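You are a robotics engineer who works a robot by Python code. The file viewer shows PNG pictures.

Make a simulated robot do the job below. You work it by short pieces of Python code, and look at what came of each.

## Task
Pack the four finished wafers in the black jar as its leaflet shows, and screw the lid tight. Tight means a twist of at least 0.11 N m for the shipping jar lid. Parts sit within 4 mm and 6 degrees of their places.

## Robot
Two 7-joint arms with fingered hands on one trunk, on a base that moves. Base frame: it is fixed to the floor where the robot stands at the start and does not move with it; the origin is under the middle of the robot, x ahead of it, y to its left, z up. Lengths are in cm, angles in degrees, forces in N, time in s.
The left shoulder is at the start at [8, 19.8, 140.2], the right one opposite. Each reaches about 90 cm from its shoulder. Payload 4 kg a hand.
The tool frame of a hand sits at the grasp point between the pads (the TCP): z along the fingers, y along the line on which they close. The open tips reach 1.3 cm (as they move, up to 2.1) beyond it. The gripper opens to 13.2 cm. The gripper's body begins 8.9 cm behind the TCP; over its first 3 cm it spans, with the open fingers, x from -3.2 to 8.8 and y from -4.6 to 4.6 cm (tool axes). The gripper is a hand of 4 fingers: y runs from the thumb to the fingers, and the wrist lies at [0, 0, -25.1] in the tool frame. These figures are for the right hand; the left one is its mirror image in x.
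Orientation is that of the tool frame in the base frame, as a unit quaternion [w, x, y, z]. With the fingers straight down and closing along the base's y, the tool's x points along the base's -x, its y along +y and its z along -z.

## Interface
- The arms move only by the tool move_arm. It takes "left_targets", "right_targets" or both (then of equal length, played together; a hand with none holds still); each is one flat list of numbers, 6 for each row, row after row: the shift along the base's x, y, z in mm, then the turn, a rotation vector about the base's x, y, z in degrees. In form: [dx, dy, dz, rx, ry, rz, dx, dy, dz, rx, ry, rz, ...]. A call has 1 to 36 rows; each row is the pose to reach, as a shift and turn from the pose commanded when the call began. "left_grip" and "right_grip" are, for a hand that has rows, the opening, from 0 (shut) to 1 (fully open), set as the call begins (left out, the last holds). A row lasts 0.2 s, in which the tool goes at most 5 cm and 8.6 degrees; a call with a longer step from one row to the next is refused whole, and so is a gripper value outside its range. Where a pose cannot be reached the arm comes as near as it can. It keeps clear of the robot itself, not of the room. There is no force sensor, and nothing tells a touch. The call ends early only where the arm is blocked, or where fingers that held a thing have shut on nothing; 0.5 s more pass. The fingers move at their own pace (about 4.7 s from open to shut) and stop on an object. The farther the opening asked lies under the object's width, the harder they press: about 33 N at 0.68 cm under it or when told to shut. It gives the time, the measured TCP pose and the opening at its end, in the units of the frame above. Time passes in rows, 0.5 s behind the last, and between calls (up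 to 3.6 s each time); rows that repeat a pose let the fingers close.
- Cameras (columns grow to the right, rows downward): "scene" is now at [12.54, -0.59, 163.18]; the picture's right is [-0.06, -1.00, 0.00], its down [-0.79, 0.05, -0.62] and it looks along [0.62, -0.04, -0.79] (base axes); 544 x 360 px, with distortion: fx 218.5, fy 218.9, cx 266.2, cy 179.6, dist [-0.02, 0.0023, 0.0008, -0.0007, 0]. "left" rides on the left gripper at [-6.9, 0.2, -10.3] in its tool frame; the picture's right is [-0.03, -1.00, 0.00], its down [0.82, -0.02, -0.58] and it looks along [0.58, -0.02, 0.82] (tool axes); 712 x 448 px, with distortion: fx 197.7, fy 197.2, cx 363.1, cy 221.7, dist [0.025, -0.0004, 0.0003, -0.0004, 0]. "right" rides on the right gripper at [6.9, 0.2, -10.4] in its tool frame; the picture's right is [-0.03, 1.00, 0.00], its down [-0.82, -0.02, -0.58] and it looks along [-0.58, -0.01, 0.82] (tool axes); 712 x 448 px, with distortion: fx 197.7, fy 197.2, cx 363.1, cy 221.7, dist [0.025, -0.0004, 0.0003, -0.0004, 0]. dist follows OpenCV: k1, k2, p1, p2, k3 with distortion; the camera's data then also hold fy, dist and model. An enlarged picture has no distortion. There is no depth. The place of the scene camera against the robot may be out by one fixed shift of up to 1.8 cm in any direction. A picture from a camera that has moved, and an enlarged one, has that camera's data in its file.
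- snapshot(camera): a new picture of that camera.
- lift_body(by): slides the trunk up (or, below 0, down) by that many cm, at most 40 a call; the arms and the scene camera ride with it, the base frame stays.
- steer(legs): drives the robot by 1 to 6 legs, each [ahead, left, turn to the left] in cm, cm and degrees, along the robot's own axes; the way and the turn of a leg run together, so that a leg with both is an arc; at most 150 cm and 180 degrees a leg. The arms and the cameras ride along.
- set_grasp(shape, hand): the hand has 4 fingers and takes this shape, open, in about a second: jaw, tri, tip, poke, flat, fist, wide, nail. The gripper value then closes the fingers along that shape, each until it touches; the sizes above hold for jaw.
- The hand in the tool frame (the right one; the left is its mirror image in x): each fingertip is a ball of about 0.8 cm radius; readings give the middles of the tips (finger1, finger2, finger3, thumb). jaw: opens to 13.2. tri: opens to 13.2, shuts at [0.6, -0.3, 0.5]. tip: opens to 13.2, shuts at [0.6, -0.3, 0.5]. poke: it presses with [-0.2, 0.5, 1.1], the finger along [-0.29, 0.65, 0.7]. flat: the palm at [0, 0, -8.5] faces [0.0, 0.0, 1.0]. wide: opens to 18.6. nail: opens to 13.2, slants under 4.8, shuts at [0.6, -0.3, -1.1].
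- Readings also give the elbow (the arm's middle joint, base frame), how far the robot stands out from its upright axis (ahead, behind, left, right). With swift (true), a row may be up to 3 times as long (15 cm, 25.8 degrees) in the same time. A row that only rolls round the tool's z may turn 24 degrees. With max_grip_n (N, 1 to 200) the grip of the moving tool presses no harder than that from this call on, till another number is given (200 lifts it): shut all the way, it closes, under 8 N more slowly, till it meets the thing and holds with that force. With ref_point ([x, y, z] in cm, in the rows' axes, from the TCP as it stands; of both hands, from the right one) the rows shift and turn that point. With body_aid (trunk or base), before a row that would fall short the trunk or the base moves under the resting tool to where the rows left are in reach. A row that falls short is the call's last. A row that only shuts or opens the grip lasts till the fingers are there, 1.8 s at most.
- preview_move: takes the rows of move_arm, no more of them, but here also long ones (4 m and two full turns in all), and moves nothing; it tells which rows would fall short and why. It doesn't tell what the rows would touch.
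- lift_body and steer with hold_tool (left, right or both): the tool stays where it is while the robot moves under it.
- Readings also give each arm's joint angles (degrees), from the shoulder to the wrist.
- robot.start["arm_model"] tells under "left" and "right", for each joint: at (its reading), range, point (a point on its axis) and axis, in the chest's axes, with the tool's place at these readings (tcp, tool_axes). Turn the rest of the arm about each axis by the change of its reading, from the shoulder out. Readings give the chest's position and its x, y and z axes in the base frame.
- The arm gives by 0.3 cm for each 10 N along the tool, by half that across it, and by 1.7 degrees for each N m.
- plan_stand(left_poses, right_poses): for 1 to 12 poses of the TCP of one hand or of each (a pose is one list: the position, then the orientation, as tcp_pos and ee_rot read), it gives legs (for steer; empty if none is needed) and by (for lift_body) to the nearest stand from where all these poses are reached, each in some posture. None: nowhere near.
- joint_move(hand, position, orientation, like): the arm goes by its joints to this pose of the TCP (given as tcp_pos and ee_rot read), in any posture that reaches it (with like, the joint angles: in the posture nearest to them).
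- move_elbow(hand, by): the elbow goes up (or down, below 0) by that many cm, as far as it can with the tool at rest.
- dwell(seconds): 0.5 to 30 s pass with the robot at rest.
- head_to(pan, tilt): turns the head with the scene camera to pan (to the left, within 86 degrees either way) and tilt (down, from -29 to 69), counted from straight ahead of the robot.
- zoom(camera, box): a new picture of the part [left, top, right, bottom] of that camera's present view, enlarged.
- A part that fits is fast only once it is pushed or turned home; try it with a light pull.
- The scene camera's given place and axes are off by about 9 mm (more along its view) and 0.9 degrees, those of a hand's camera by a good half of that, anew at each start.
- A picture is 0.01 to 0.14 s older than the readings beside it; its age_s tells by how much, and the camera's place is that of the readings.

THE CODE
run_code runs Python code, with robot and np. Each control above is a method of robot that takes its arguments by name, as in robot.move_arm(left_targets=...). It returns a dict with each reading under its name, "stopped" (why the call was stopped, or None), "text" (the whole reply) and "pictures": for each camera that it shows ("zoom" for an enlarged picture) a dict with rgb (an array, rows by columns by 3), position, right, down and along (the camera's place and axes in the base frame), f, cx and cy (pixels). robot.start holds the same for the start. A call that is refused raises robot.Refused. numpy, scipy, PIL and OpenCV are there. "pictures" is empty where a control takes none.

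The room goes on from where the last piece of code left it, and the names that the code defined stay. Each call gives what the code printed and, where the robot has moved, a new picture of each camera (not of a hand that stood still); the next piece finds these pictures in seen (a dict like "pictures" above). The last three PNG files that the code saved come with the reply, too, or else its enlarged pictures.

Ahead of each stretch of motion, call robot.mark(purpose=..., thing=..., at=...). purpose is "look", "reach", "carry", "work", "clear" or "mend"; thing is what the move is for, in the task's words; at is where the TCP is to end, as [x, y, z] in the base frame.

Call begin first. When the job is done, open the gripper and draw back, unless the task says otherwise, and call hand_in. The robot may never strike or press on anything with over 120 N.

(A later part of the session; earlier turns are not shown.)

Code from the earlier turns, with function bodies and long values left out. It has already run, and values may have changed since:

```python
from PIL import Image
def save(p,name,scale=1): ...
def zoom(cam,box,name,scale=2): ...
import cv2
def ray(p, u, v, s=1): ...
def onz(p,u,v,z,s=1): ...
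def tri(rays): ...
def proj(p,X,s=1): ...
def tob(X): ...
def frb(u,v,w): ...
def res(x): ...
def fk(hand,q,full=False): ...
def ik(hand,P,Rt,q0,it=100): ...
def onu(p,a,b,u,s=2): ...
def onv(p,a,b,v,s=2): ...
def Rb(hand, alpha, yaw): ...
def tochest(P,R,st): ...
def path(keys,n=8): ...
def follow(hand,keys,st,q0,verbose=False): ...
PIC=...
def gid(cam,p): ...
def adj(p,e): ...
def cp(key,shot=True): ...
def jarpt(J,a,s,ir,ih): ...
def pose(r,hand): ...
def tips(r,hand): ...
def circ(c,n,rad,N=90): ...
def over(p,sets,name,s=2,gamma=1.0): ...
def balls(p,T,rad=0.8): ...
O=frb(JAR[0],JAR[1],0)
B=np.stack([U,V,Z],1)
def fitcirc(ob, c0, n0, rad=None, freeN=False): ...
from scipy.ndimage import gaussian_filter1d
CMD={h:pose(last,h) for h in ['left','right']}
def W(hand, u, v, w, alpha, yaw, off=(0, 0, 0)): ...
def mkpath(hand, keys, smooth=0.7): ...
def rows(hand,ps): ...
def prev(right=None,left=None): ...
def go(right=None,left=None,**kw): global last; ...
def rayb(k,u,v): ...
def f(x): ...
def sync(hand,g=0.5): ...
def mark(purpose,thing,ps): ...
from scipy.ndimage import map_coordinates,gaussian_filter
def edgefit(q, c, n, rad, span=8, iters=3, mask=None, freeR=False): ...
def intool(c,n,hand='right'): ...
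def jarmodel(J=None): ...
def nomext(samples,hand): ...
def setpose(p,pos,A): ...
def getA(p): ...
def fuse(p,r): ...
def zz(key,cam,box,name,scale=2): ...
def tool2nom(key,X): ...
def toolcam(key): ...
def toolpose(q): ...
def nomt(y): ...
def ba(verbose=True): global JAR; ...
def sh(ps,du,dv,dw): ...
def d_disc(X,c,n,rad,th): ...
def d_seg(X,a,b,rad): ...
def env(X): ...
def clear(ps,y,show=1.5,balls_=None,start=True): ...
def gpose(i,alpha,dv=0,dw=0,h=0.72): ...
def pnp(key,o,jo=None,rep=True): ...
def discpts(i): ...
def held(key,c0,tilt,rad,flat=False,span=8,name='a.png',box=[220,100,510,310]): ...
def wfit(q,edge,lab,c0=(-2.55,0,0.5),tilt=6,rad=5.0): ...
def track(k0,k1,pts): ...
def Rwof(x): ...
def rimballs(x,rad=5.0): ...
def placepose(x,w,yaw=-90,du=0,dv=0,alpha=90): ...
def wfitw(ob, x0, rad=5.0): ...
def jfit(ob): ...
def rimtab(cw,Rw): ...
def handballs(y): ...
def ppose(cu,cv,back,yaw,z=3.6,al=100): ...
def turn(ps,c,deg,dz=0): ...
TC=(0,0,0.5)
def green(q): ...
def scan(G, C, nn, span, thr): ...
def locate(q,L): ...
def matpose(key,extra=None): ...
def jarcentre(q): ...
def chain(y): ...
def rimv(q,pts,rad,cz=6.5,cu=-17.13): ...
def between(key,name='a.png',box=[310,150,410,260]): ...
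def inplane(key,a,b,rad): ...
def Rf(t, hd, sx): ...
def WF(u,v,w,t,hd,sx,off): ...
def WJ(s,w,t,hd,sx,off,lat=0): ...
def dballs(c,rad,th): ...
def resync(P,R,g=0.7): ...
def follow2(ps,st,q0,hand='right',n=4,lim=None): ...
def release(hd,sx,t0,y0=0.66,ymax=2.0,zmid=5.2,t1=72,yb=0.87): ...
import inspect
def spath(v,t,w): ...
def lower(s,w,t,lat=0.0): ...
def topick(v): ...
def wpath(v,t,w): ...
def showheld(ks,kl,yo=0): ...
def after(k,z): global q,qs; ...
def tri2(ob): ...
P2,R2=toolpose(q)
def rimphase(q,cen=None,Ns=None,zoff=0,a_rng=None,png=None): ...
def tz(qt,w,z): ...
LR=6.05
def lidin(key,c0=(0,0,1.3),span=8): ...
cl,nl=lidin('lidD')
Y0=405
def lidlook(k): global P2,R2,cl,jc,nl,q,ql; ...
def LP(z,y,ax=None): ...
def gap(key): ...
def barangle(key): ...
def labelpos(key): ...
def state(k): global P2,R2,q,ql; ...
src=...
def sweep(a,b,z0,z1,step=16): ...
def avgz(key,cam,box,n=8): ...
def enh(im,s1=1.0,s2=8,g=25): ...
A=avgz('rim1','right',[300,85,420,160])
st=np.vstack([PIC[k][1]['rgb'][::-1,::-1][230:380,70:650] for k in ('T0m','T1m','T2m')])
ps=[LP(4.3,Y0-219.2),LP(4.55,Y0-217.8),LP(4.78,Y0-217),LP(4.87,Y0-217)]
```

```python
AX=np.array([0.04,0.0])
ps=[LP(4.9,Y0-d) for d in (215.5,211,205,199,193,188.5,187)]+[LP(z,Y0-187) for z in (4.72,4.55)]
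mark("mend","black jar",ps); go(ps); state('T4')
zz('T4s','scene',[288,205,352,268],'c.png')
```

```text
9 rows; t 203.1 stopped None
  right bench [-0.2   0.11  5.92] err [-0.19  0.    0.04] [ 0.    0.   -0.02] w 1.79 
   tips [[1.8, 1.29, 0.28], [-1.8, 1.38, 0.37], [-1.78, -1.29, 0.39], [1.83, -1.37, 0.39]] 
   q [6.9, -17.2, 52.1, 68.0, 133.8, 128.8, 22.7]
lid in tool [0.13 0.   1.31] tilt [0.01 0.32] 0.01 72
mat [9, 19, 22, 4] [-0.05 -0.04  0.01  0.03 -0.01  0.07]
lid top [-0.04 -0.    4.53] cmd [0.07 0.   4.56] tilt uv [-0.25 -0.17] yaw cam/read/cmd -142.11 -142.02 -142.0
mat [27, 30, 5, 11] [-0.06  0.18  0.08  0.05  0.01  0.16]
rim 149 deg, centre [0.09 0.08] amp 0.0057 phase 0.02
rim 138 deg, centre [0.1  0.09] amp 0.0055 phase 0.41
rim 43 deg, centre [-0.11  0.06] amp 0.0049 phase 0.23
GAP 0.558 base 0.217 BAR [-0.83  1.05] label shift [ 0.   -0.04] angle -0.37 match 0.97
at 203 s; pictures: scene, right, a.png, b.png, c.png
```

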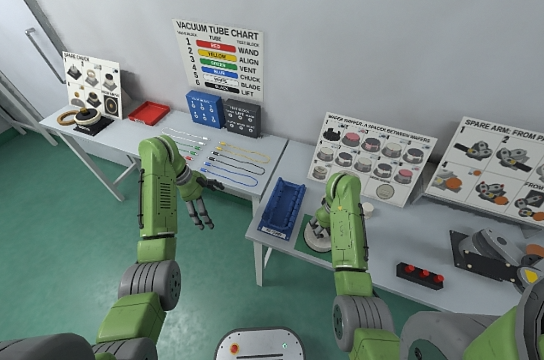

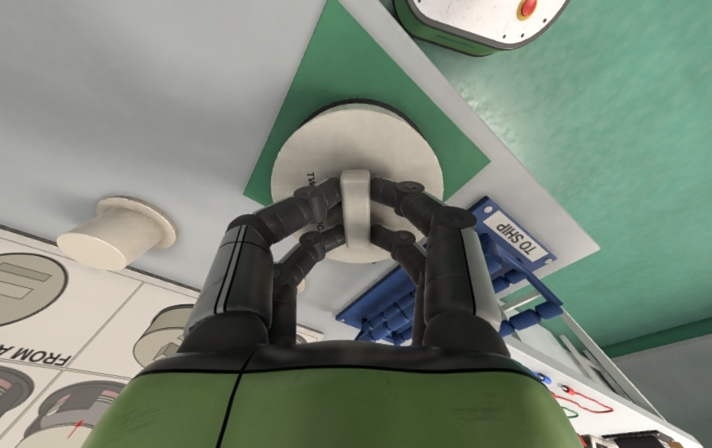

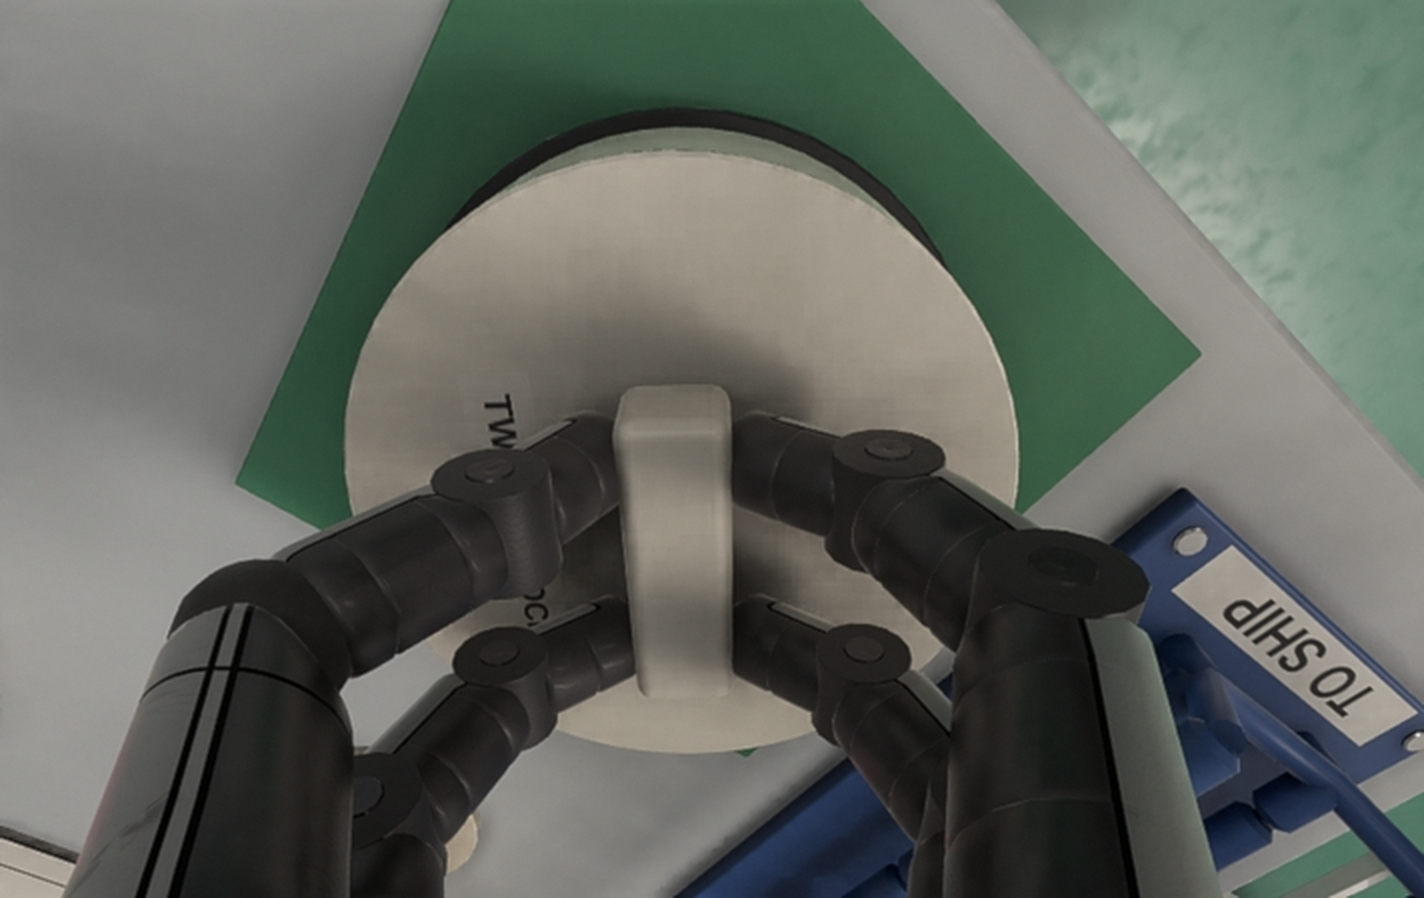

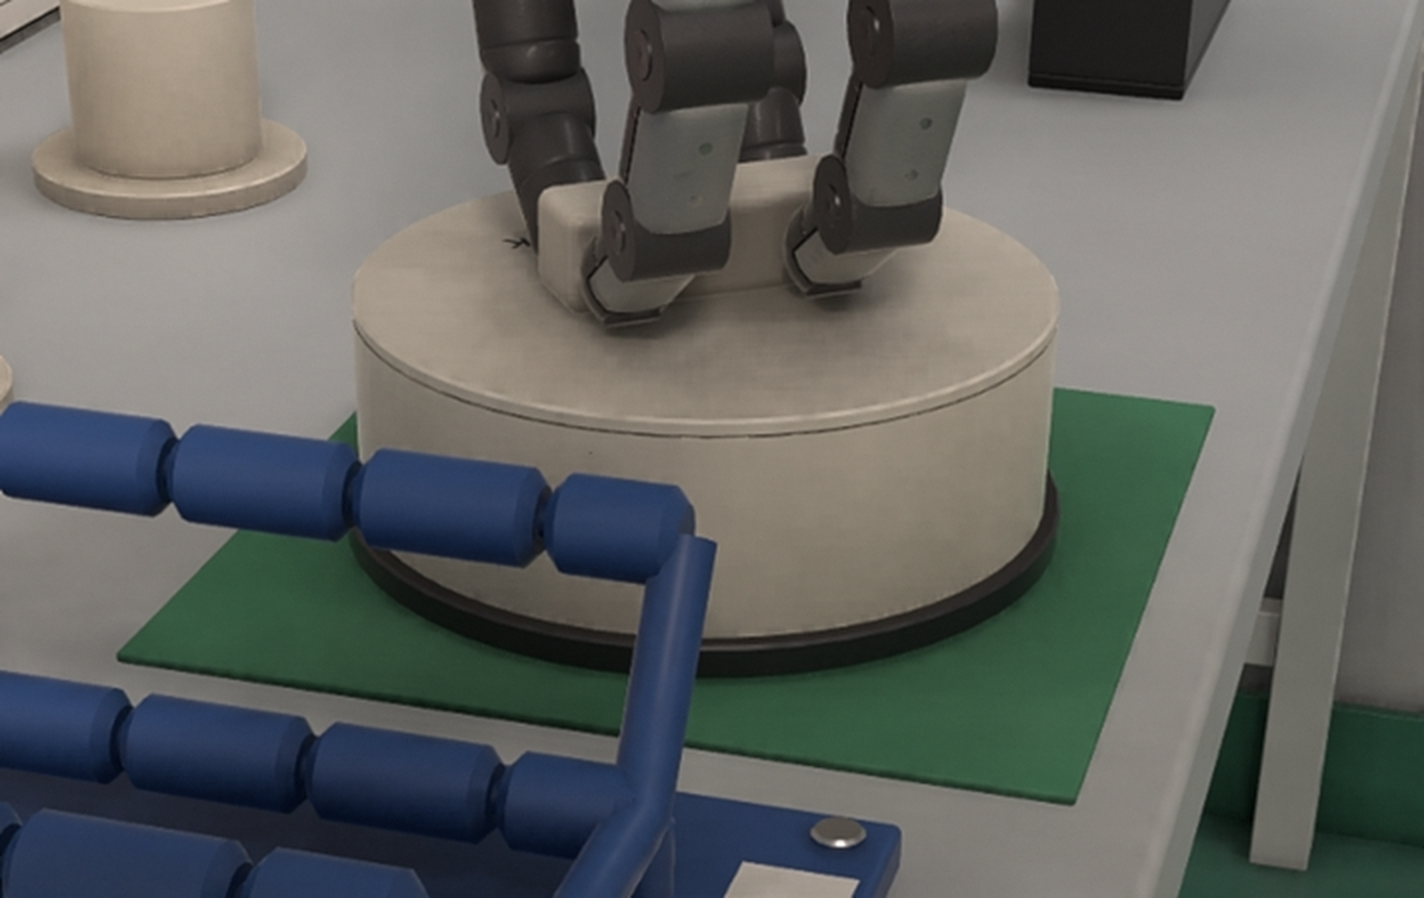

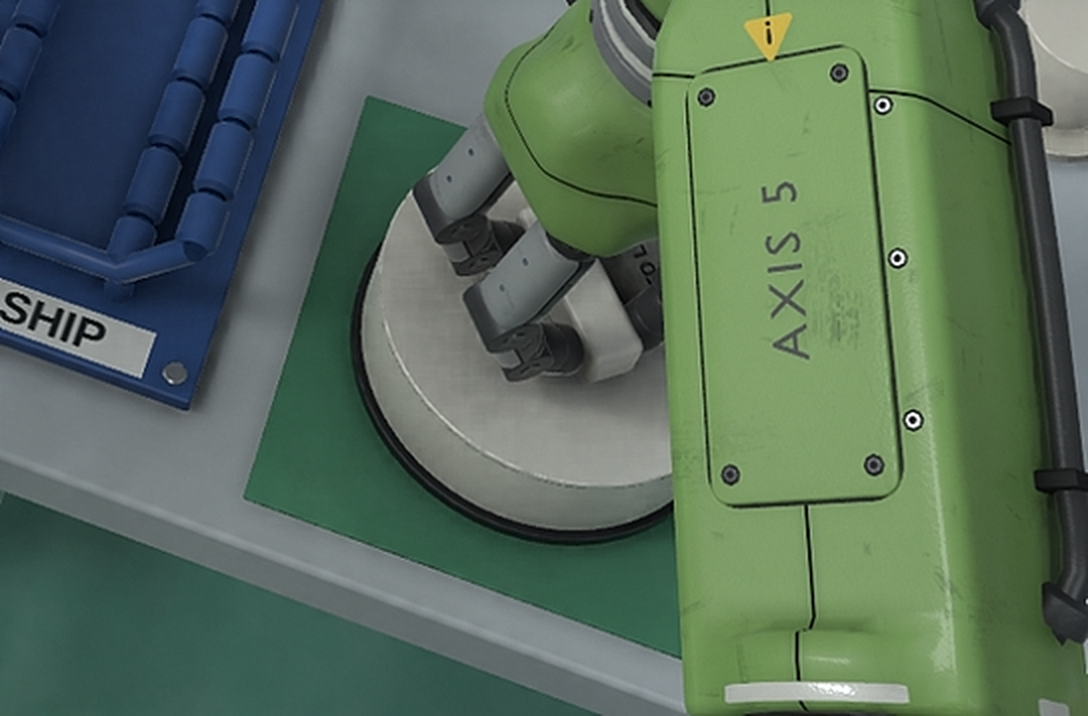

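```python
def feats(key,cen,dz=0):
    q=cp(key); im=gaussian_filter(q['rgb'].astype(float),(0.5,0.5,0)); cen=np.array(cen); a0=np.arctan2(*(tob(q['position'])[:2]-cen)[::-1]); out=[]
    def prof(rad,zs,aa,ch):
        A,Zs=np.meshgrid(a0+np.radians(aa),zs,indexing='ij'); X=O+(np.stack([cen[0]+rad*np.cos(A),cen[1]+rad*np.sin(A),Zs],-1).reshape(-1,3))@B.T; C=proj(q,X)
        return map_coordinates(im[...,ch],[C[:,1],C[:,0]],order=3).reshape(A.shape).mean(0)
    for lo in (-37.5,-22.5,2,17,32,47):
        aa=np.arange(lo,lo+15,0.2); r=[]
        zs=np.arange(4.0,4.85,0.002)+dz; p=prof(LR,zs,aa,0); g=gaussian_filter1d(p,14,order=2,mode='nearest',truncate=6); r.append(zs[np.argmax(g)])
        zs=np.arange(0.55,1.3,0.002)+dz; p=prof(LR,zs,aa,0); g=gaussian_filter1d(p,10,order=1,mode='nearest'); r.append(zs[np.argmax(g)])
        zs=np.arange(0.5,0.84,0.002)+dz; p=prof(6.4,zs,aa,0); g=gaussian_filter1d(p,10,order=1,mode='nearest'); r.append(zs[np.argmax(g)])
        zs=np.arange(0.0,0.5,0.002)+dz; p=prof(6.4,zs,aa,1); g=-gaussian_filter1d(p,10,order=1,mode='nearest'); r.append(zs[np.argmax(g)])
        out.append(r)
    return np.array(out)
CE={'T0':(-0.02,0.08),'T1':(0.0,0.12),'T2':(0.14,0.15),'T3':(0.05,-0.06),'T4':(-0.05,0.05)}
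FT={}
with np.printoptions(precision=3,suppress=True):
    for k in CE:
        for s in 'lm':
            F=feats(k+s,CE[k],0.3 if k=='T3' else 0); FT[k+s]=F
            print(k+s,'seam-basetop',F[:,0]-F[:,2],'%.4f'%np.mean(F[:,0]-F[:,2]),'| lidbot-basetop',F[:,1]-F[:,2],'%.4f'%np.mean((F[:,1]-F[:,2])[1:]),'| means',F[1:].mean(0))
for k,c_ in (('rim0',(0.04,0)),('f2e',(0.04,0)),('L1t',(0.04,0)),('L1',(0.04,0)),('L2t',CE['T0']),('T0t',CE['T0']),('T0',CE['T0']),('T2t',CE['T2']),('T2',CE['T2']),('rim1',CE['T2']),('T4t',CE['T4']),('T4',CE['T4'])):
    print(k,end=' '); rimphase(cp(k),c_,0)
```

```text
T0l seam-basetop [3.718 3.722 3.728 3.73  3.724 3.72 ] 3.7237 | lidbot-basetop [0.246 0.248 0.248 0.246 0.238 0.226] 0.2412 | means [4.45  0.966 0.725 0.236]
T0m seam-basetop [3.718 3.724 3.73  3.728 3.726 3.716] 3.7237 | lidbot-basetop [0.246 0.25  0.252 0.248 0.242 0.228] 0.2440 | means [4.46  0.979 0.735 0.244]
T1l seam-basetop [3.656 3.662 3.668 3.67  3.668 3.654] 3.6630 | lidbot-basetop [0.18  0.186 0.186 0.186 0.182 0.166] 0.1812 | means [4.364 0.88  0.699 0.21 ]
T1m seam-basetop [3.658 3.664 3.672 3.67  3.666 3.654] 3.6640 | lidbot-basetop [0.184 0.188 0.194 0.19  0.182 0.166] 0.1840 | means [4.373 0.892 0.708 0.217]
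T2l seam-basetop [3.526 3.53  3.534 3.528 3.52  3.502] 3.5233 | lidbot-basetop [0.048 0.052 0.052 0.05  0.042 0.024] 0.0440 | means [4.22  0.741 0.697 0.211]
T2m seam-basetop [3.528 3.532 3.534 3.528 3.518 3.502] 3.5237 | lidbot-basetop [0.05  0.054 0.056 0.05  0.042 0.026] 0.0456 | means [4.23  0.753 0.708 0.218]
T3l seam-basetop [3.55  3.554 3.558 3.558 3.554 3.542] 3.5527 | lidbot-basetop [0.046 0.05  0.054 0.05  0.044 0.028] 0.0452 | means [4.646 1.138 1.093 0.416]
T3m seam-basetop [3.55  3.556 3.56  3.558 3.552 3.538] 3.5523 | lidbot-basetop [0.048 0.052 0.054 0.052 0.044 0.026] 0.0456 | means [4.656 1.149 1.103 0.427]
T4l seam-basetop [3.536 3.542 3.548 3.544 3.538 3.524] 3.5387 | lidbot-basetop [0.05  0.056 0.054 0.05  0.044 0.03 ] 0.0468 | means [4.276 0.783 0.736 0.245]
T4m seam-basetop [3.536 3.542 3.548 3.544 3.538 3.526] 3.5390 | lidbot-basetop [0.05  0.056 0.058 0.052 0.046 0.03 ] 0.0484 | means [4.286 0.794 0.746 0.255]
rim0 rim 149 deg, centre (0.04, 0) amp 0.0048 phase -0.82
f2e rim 152 deg, centre (0.04, 0) amp 0.0046 phase -0.74
L1t rim 33 deg, centre (0.04, 0) amp 0.0071 phase -0.70
L1 rim 33 deg, centre (0.04, 0) amp 0.0076 phase -0.56
L2t rim 39 deg, centre (-0.02, 0.08) amp 0.0049 phase -0.60
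T0t rim 39 deg, centre (-0.02, 0.08) amp 0.0052 phase -0.60
T0 rim 38 deg, centre (-0.02, 0.08) amp 0.0034 phase -0.52
T2t rim 41 deg, centre (0.14, 0.15) amp 0.0058 phase 0.25
T2 rim 36 deg, centre (0.14, 0.15) amp 0.0051 phase 0.34
rim1 rim 36 deg, centre (0.14, 0.15) amp 0.0055 phase 0.19
T4t rim 45 deg, centre (-0.05, 0.05) amp 0.0052 phase -0.07
T4 rim 44 deg, centre (-0.05, 0.05) amp 0.0060 phase -0.23
at 203 s; pictures: none, as the robot has not moved
```

```python
ps=[LP(4.3,Y0-187),LP(4.12,Y0-188.5),LP(4.12,Y0-191),LP(4.12,Y0-193)]
mark("work","shipping jar lid",ps); go(ps); state('T5')
c5=tob(P2+R2@cl)[:2]+[0,0.05]
for k in ('T5t','T5'): rimphase(cp(k),c5,0)
for s in 'lm': F=feats('T5'+s,c5); print('lid above base %.4f'%np.mean((F[:,1]-F[:,2])[1:]))
```

```text
4 rows; t 204.2 stopped None
  right bench [-0.07  0.29  5.89] err [-0.08  0.18  0.44] [ 0.26 -0.25  0.45] w 1.78 
   tips [[1.8, 1.29, 0.28], [-1.76, 1.46, 0.4], [-1.78, -1.29, 0.39], [1.81, -1.38, 0.45]] 
   q [6.9, -16.6, 51.1, 68.6, 133.5, 128.8, 28.0]
lid in tool [0.1  0.03 1.3 ] tilt [0.12 0.48] 0.02 72
mat [10, 18, 23] [ 0.03 -0.14  0.    0.03  0.05 -0.04]
lid top [-0.01  0.13  4.52] cmd [0.03 0.01 4.14] tilt uv [-0.09 -0.03] yaw cam/read/cmd -147.44 -147.55 -148.0
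mat [27, 30, 6, 10] [-0.05  0.16  0.08  0.04  0.01  0.14]
rim 147 deg, centre [0.06 0.2 ] amp 0.0044 phase -3.09
rim 147 deg, centre [0.06 0.21] amp 0.0041 phase -3.45
rim 44 deg, centre [-0.06  0.21] amp 0.0049 phase -3.39
GAP 0.550 base 0.232 BAR [-2.78 -0.83] label shift [-0.13 -0.08] angle -2.29 match 0.90
rim 47 deg, centre [-0.    0.17] amp 0.0057 phase -3.68
rim 45 deg, centre [-0.    0.17] amp 0.0055 phase 3.47
lid above base 0.0456
lid above base 0.0472
at 204 s; pictures: scene, right, a.png, b.png, c.png
```

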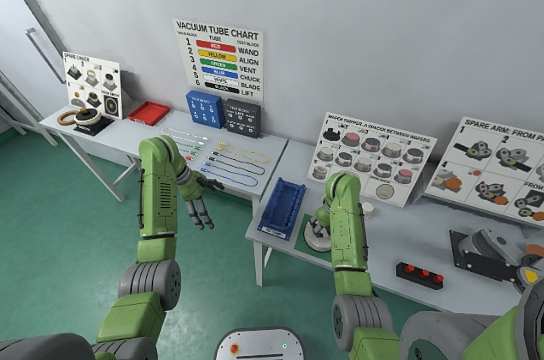

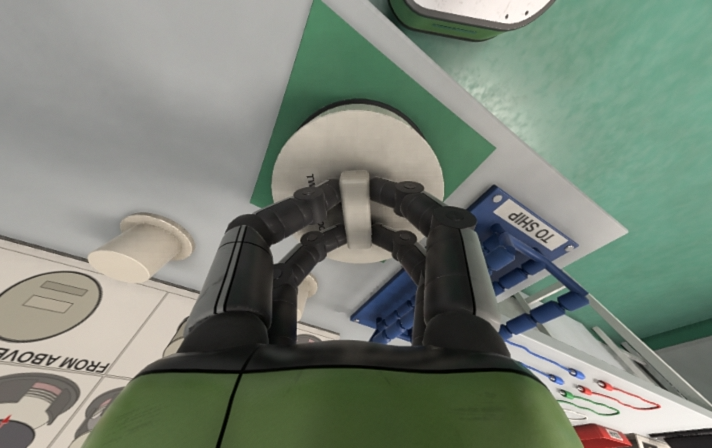

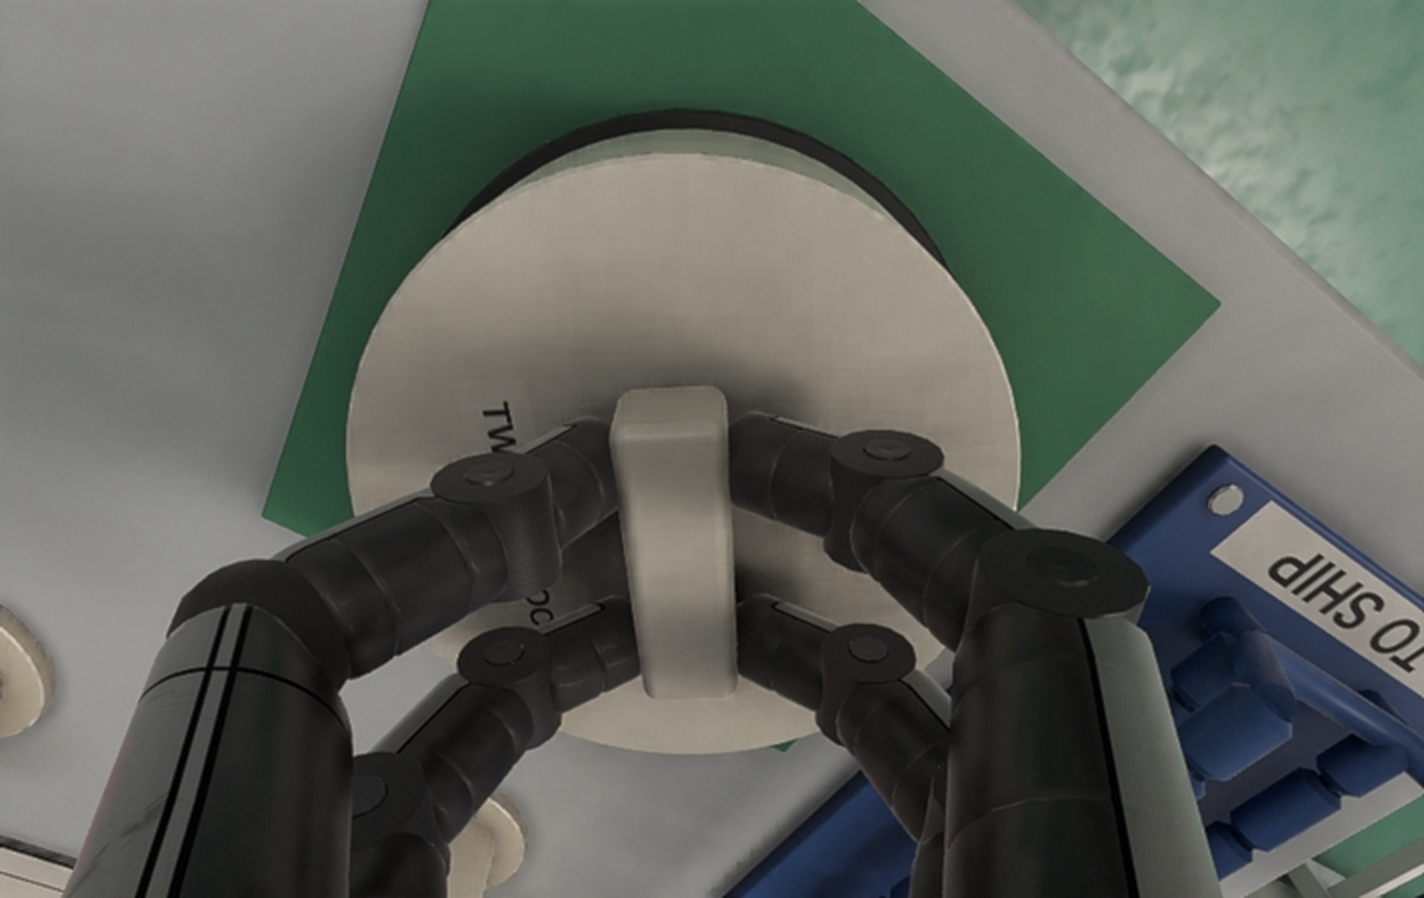

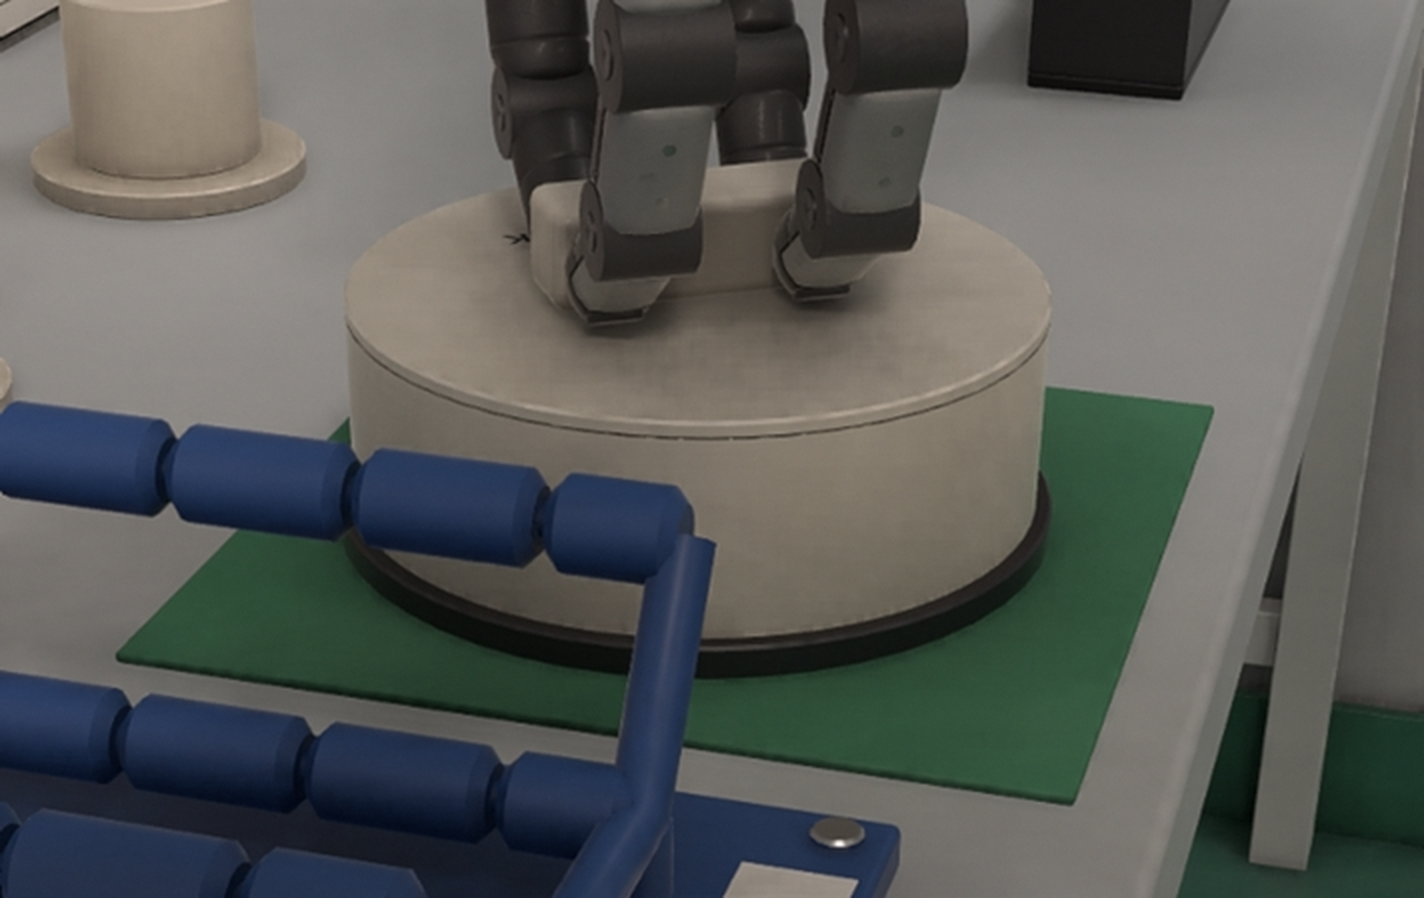

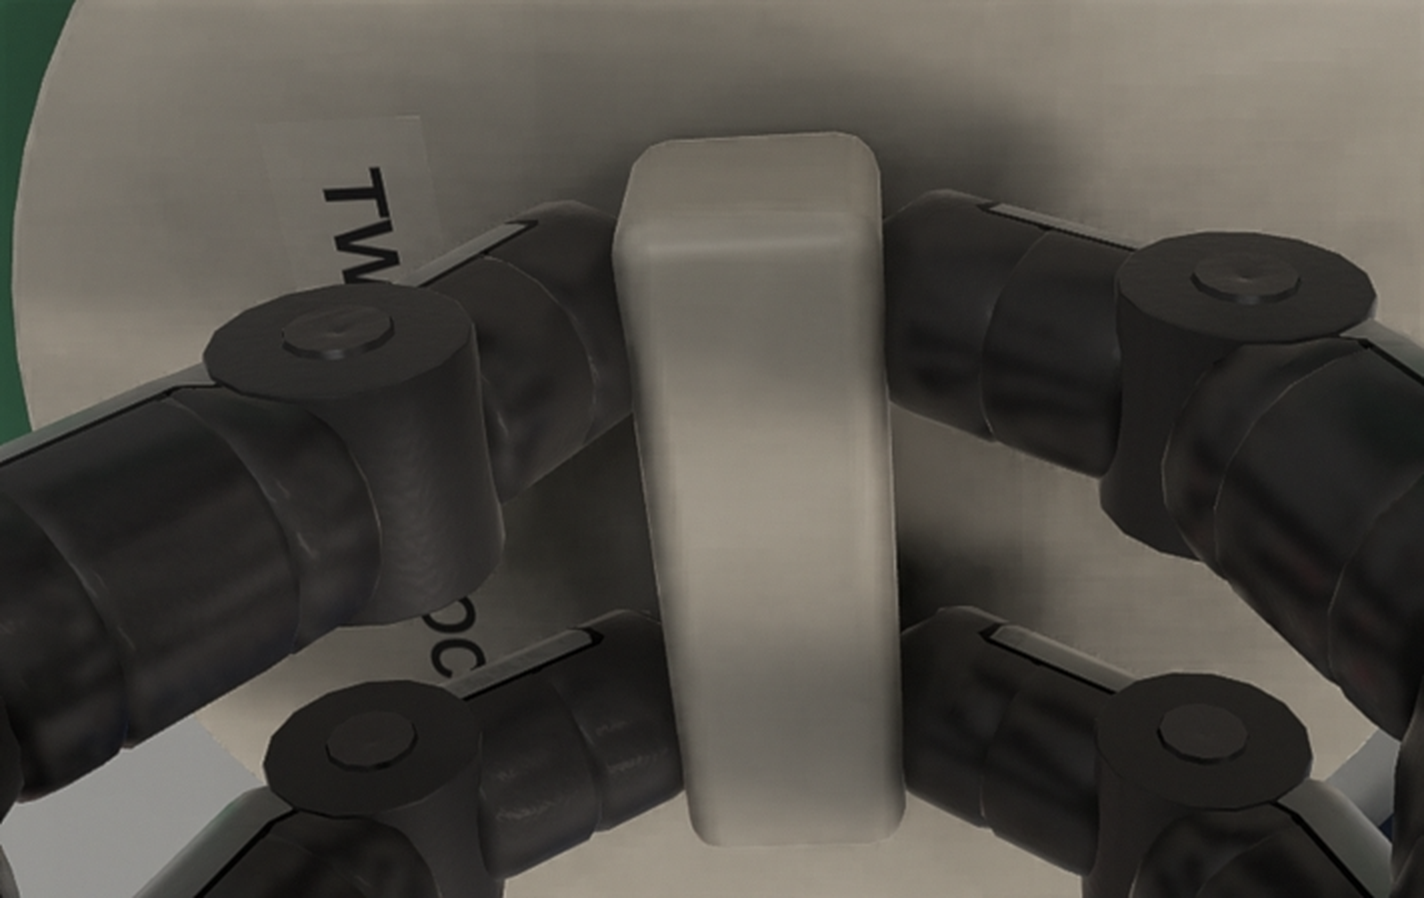

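```python
pre=[LP(4.4,Y0-192.3),LP(4.5,Y0-192),LP(4.6,Y0-192)]
keep=CMD['right']; CMD['right']=pre[-1]
ps=pre+mkpath('right',[(LP(8.5,Y0-192),1.8),(W('right',19,-3,16,80,Y0-192,TC),3.2)]); CMD['right']=keep
r=prev(ps); assert 'every row' in r['text']
mark("clear","shipping jar lid",ps); go(ps,right_grip=1.0)
zz('El','left',[320,222,400,282],'b.png'); ql=matpose('El'); Image.open('b.png').rotate(180).save('b.png'); rimphase(ql)
F=feats('El',c5); print('lid above base %.4f'%np.mean((F[:,1]-F[:,2])[1:]))
zz('Es','scene',[288,205,352,268],'c.png'); jarcentre(matpose('Es'))
zz('Ew','scene',[235,105,495,305],'a.png')
```

```text
15 rows: every row is in reach
right fingertips at the last pose, as now bent (base frame): [[62.8, -14.8, 101.5], [66.2, -14.0, 100.8], [66.7, -16.8, 100.8], [63.2, -17.4, 101.4]]
15 rows; t 207.6 stopped None
  right bench [18.97 -2.92 16.48] err [ 0.02  0.01 -0.01] [0.02 0.18 0.16] w 13.03 
   tips [[1.76, 7.44, 0.55], [-1.79, 7.38, 0.52], [-1.84, -7.34, 0.42], [1.74, -7.34, 0.51]] 
   q [32.4, -31.2, 89.4, 49.7, 107.6, 154.2, -19.7]
mat [27, 30, 6, 10] [-0.05  0.17  0.08  0.04  0.01  0.15]
rim 147 deg, centre [0.06 0.2 ] amp 0.0041 phase -3.13
lid above base 0.0456
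mat [30, 30, 30, 13] [ 0.01  0.    0.02 -0.01  0.02  0.02]
jar centre [-0.04  0.21  6.39] 52 0.27
at 208 s; pictures: scene, right, b.png, c.png, a.png
```

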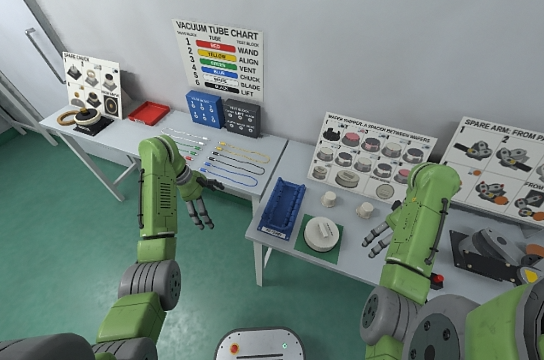

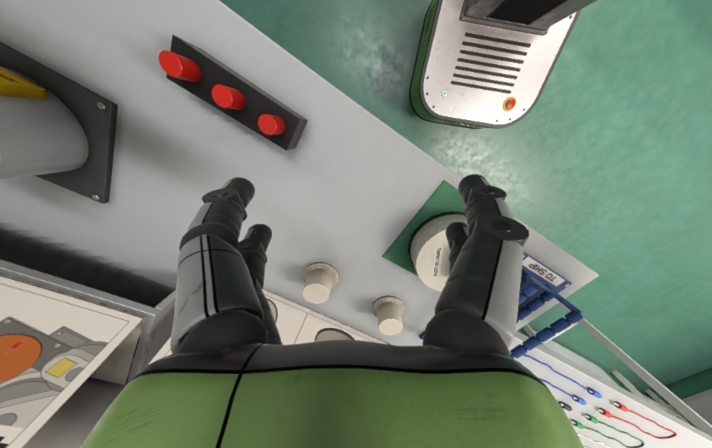

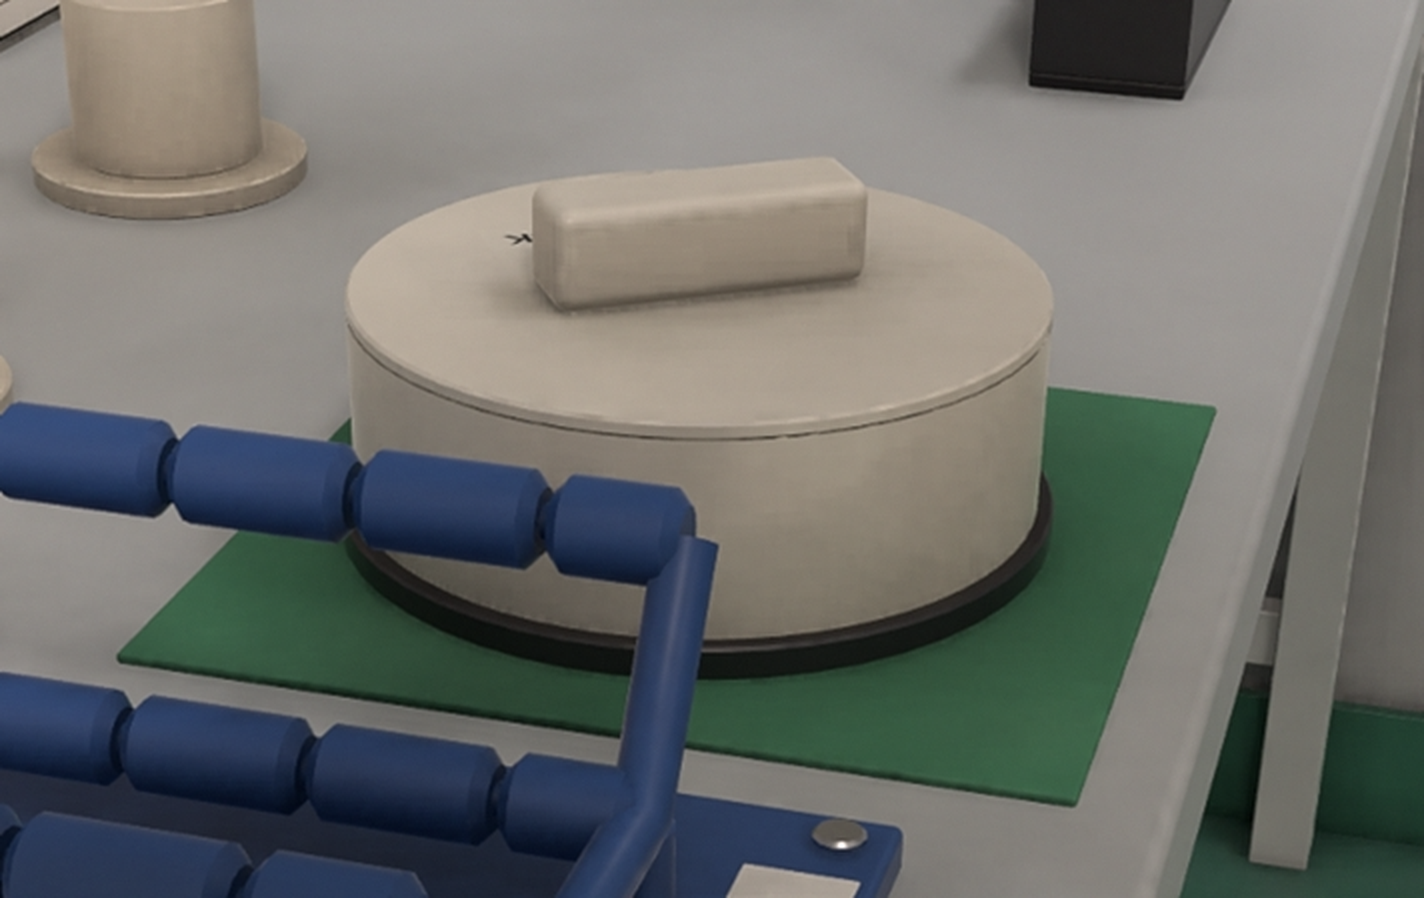

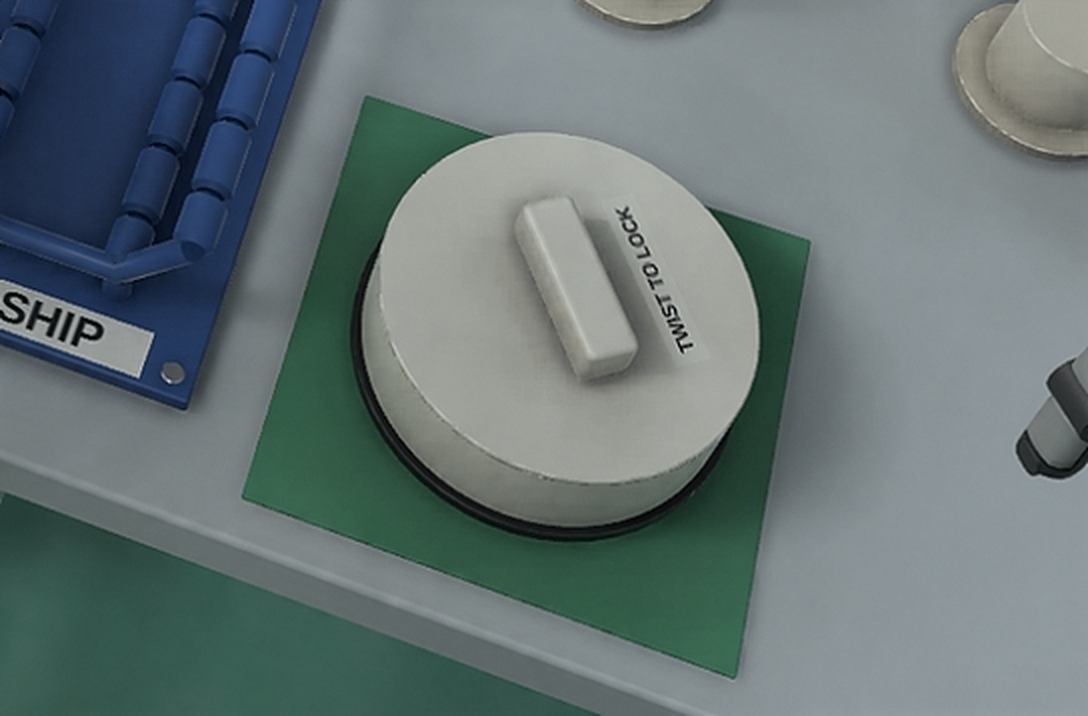

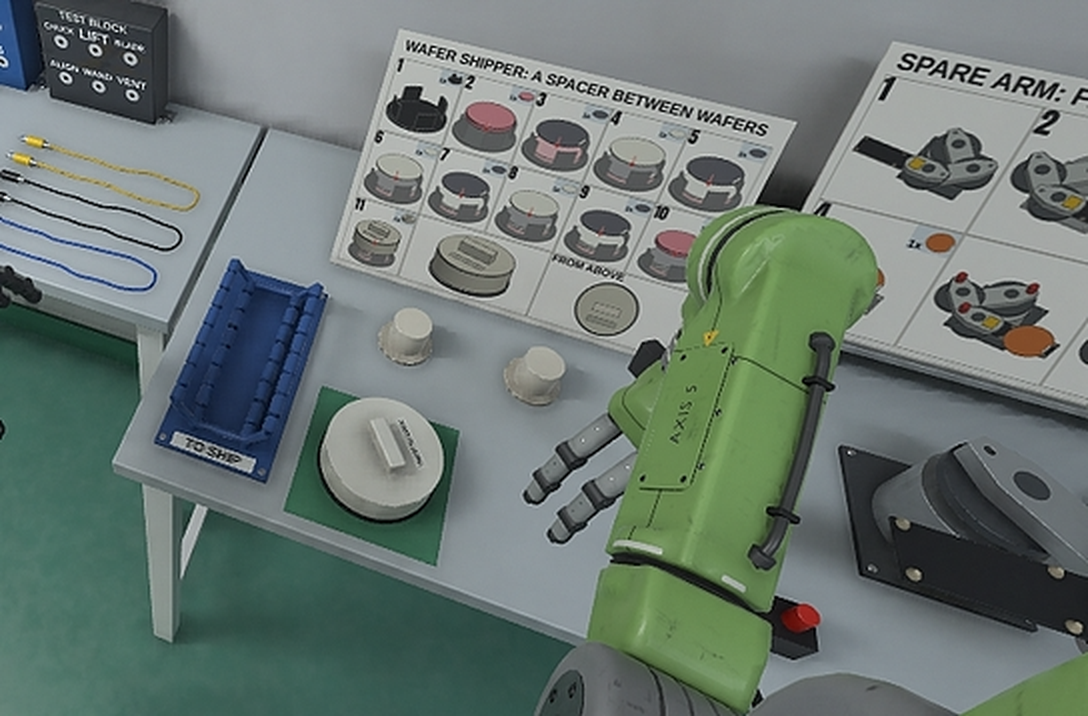

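Request:
hand_in()

```text
Handed in.
```

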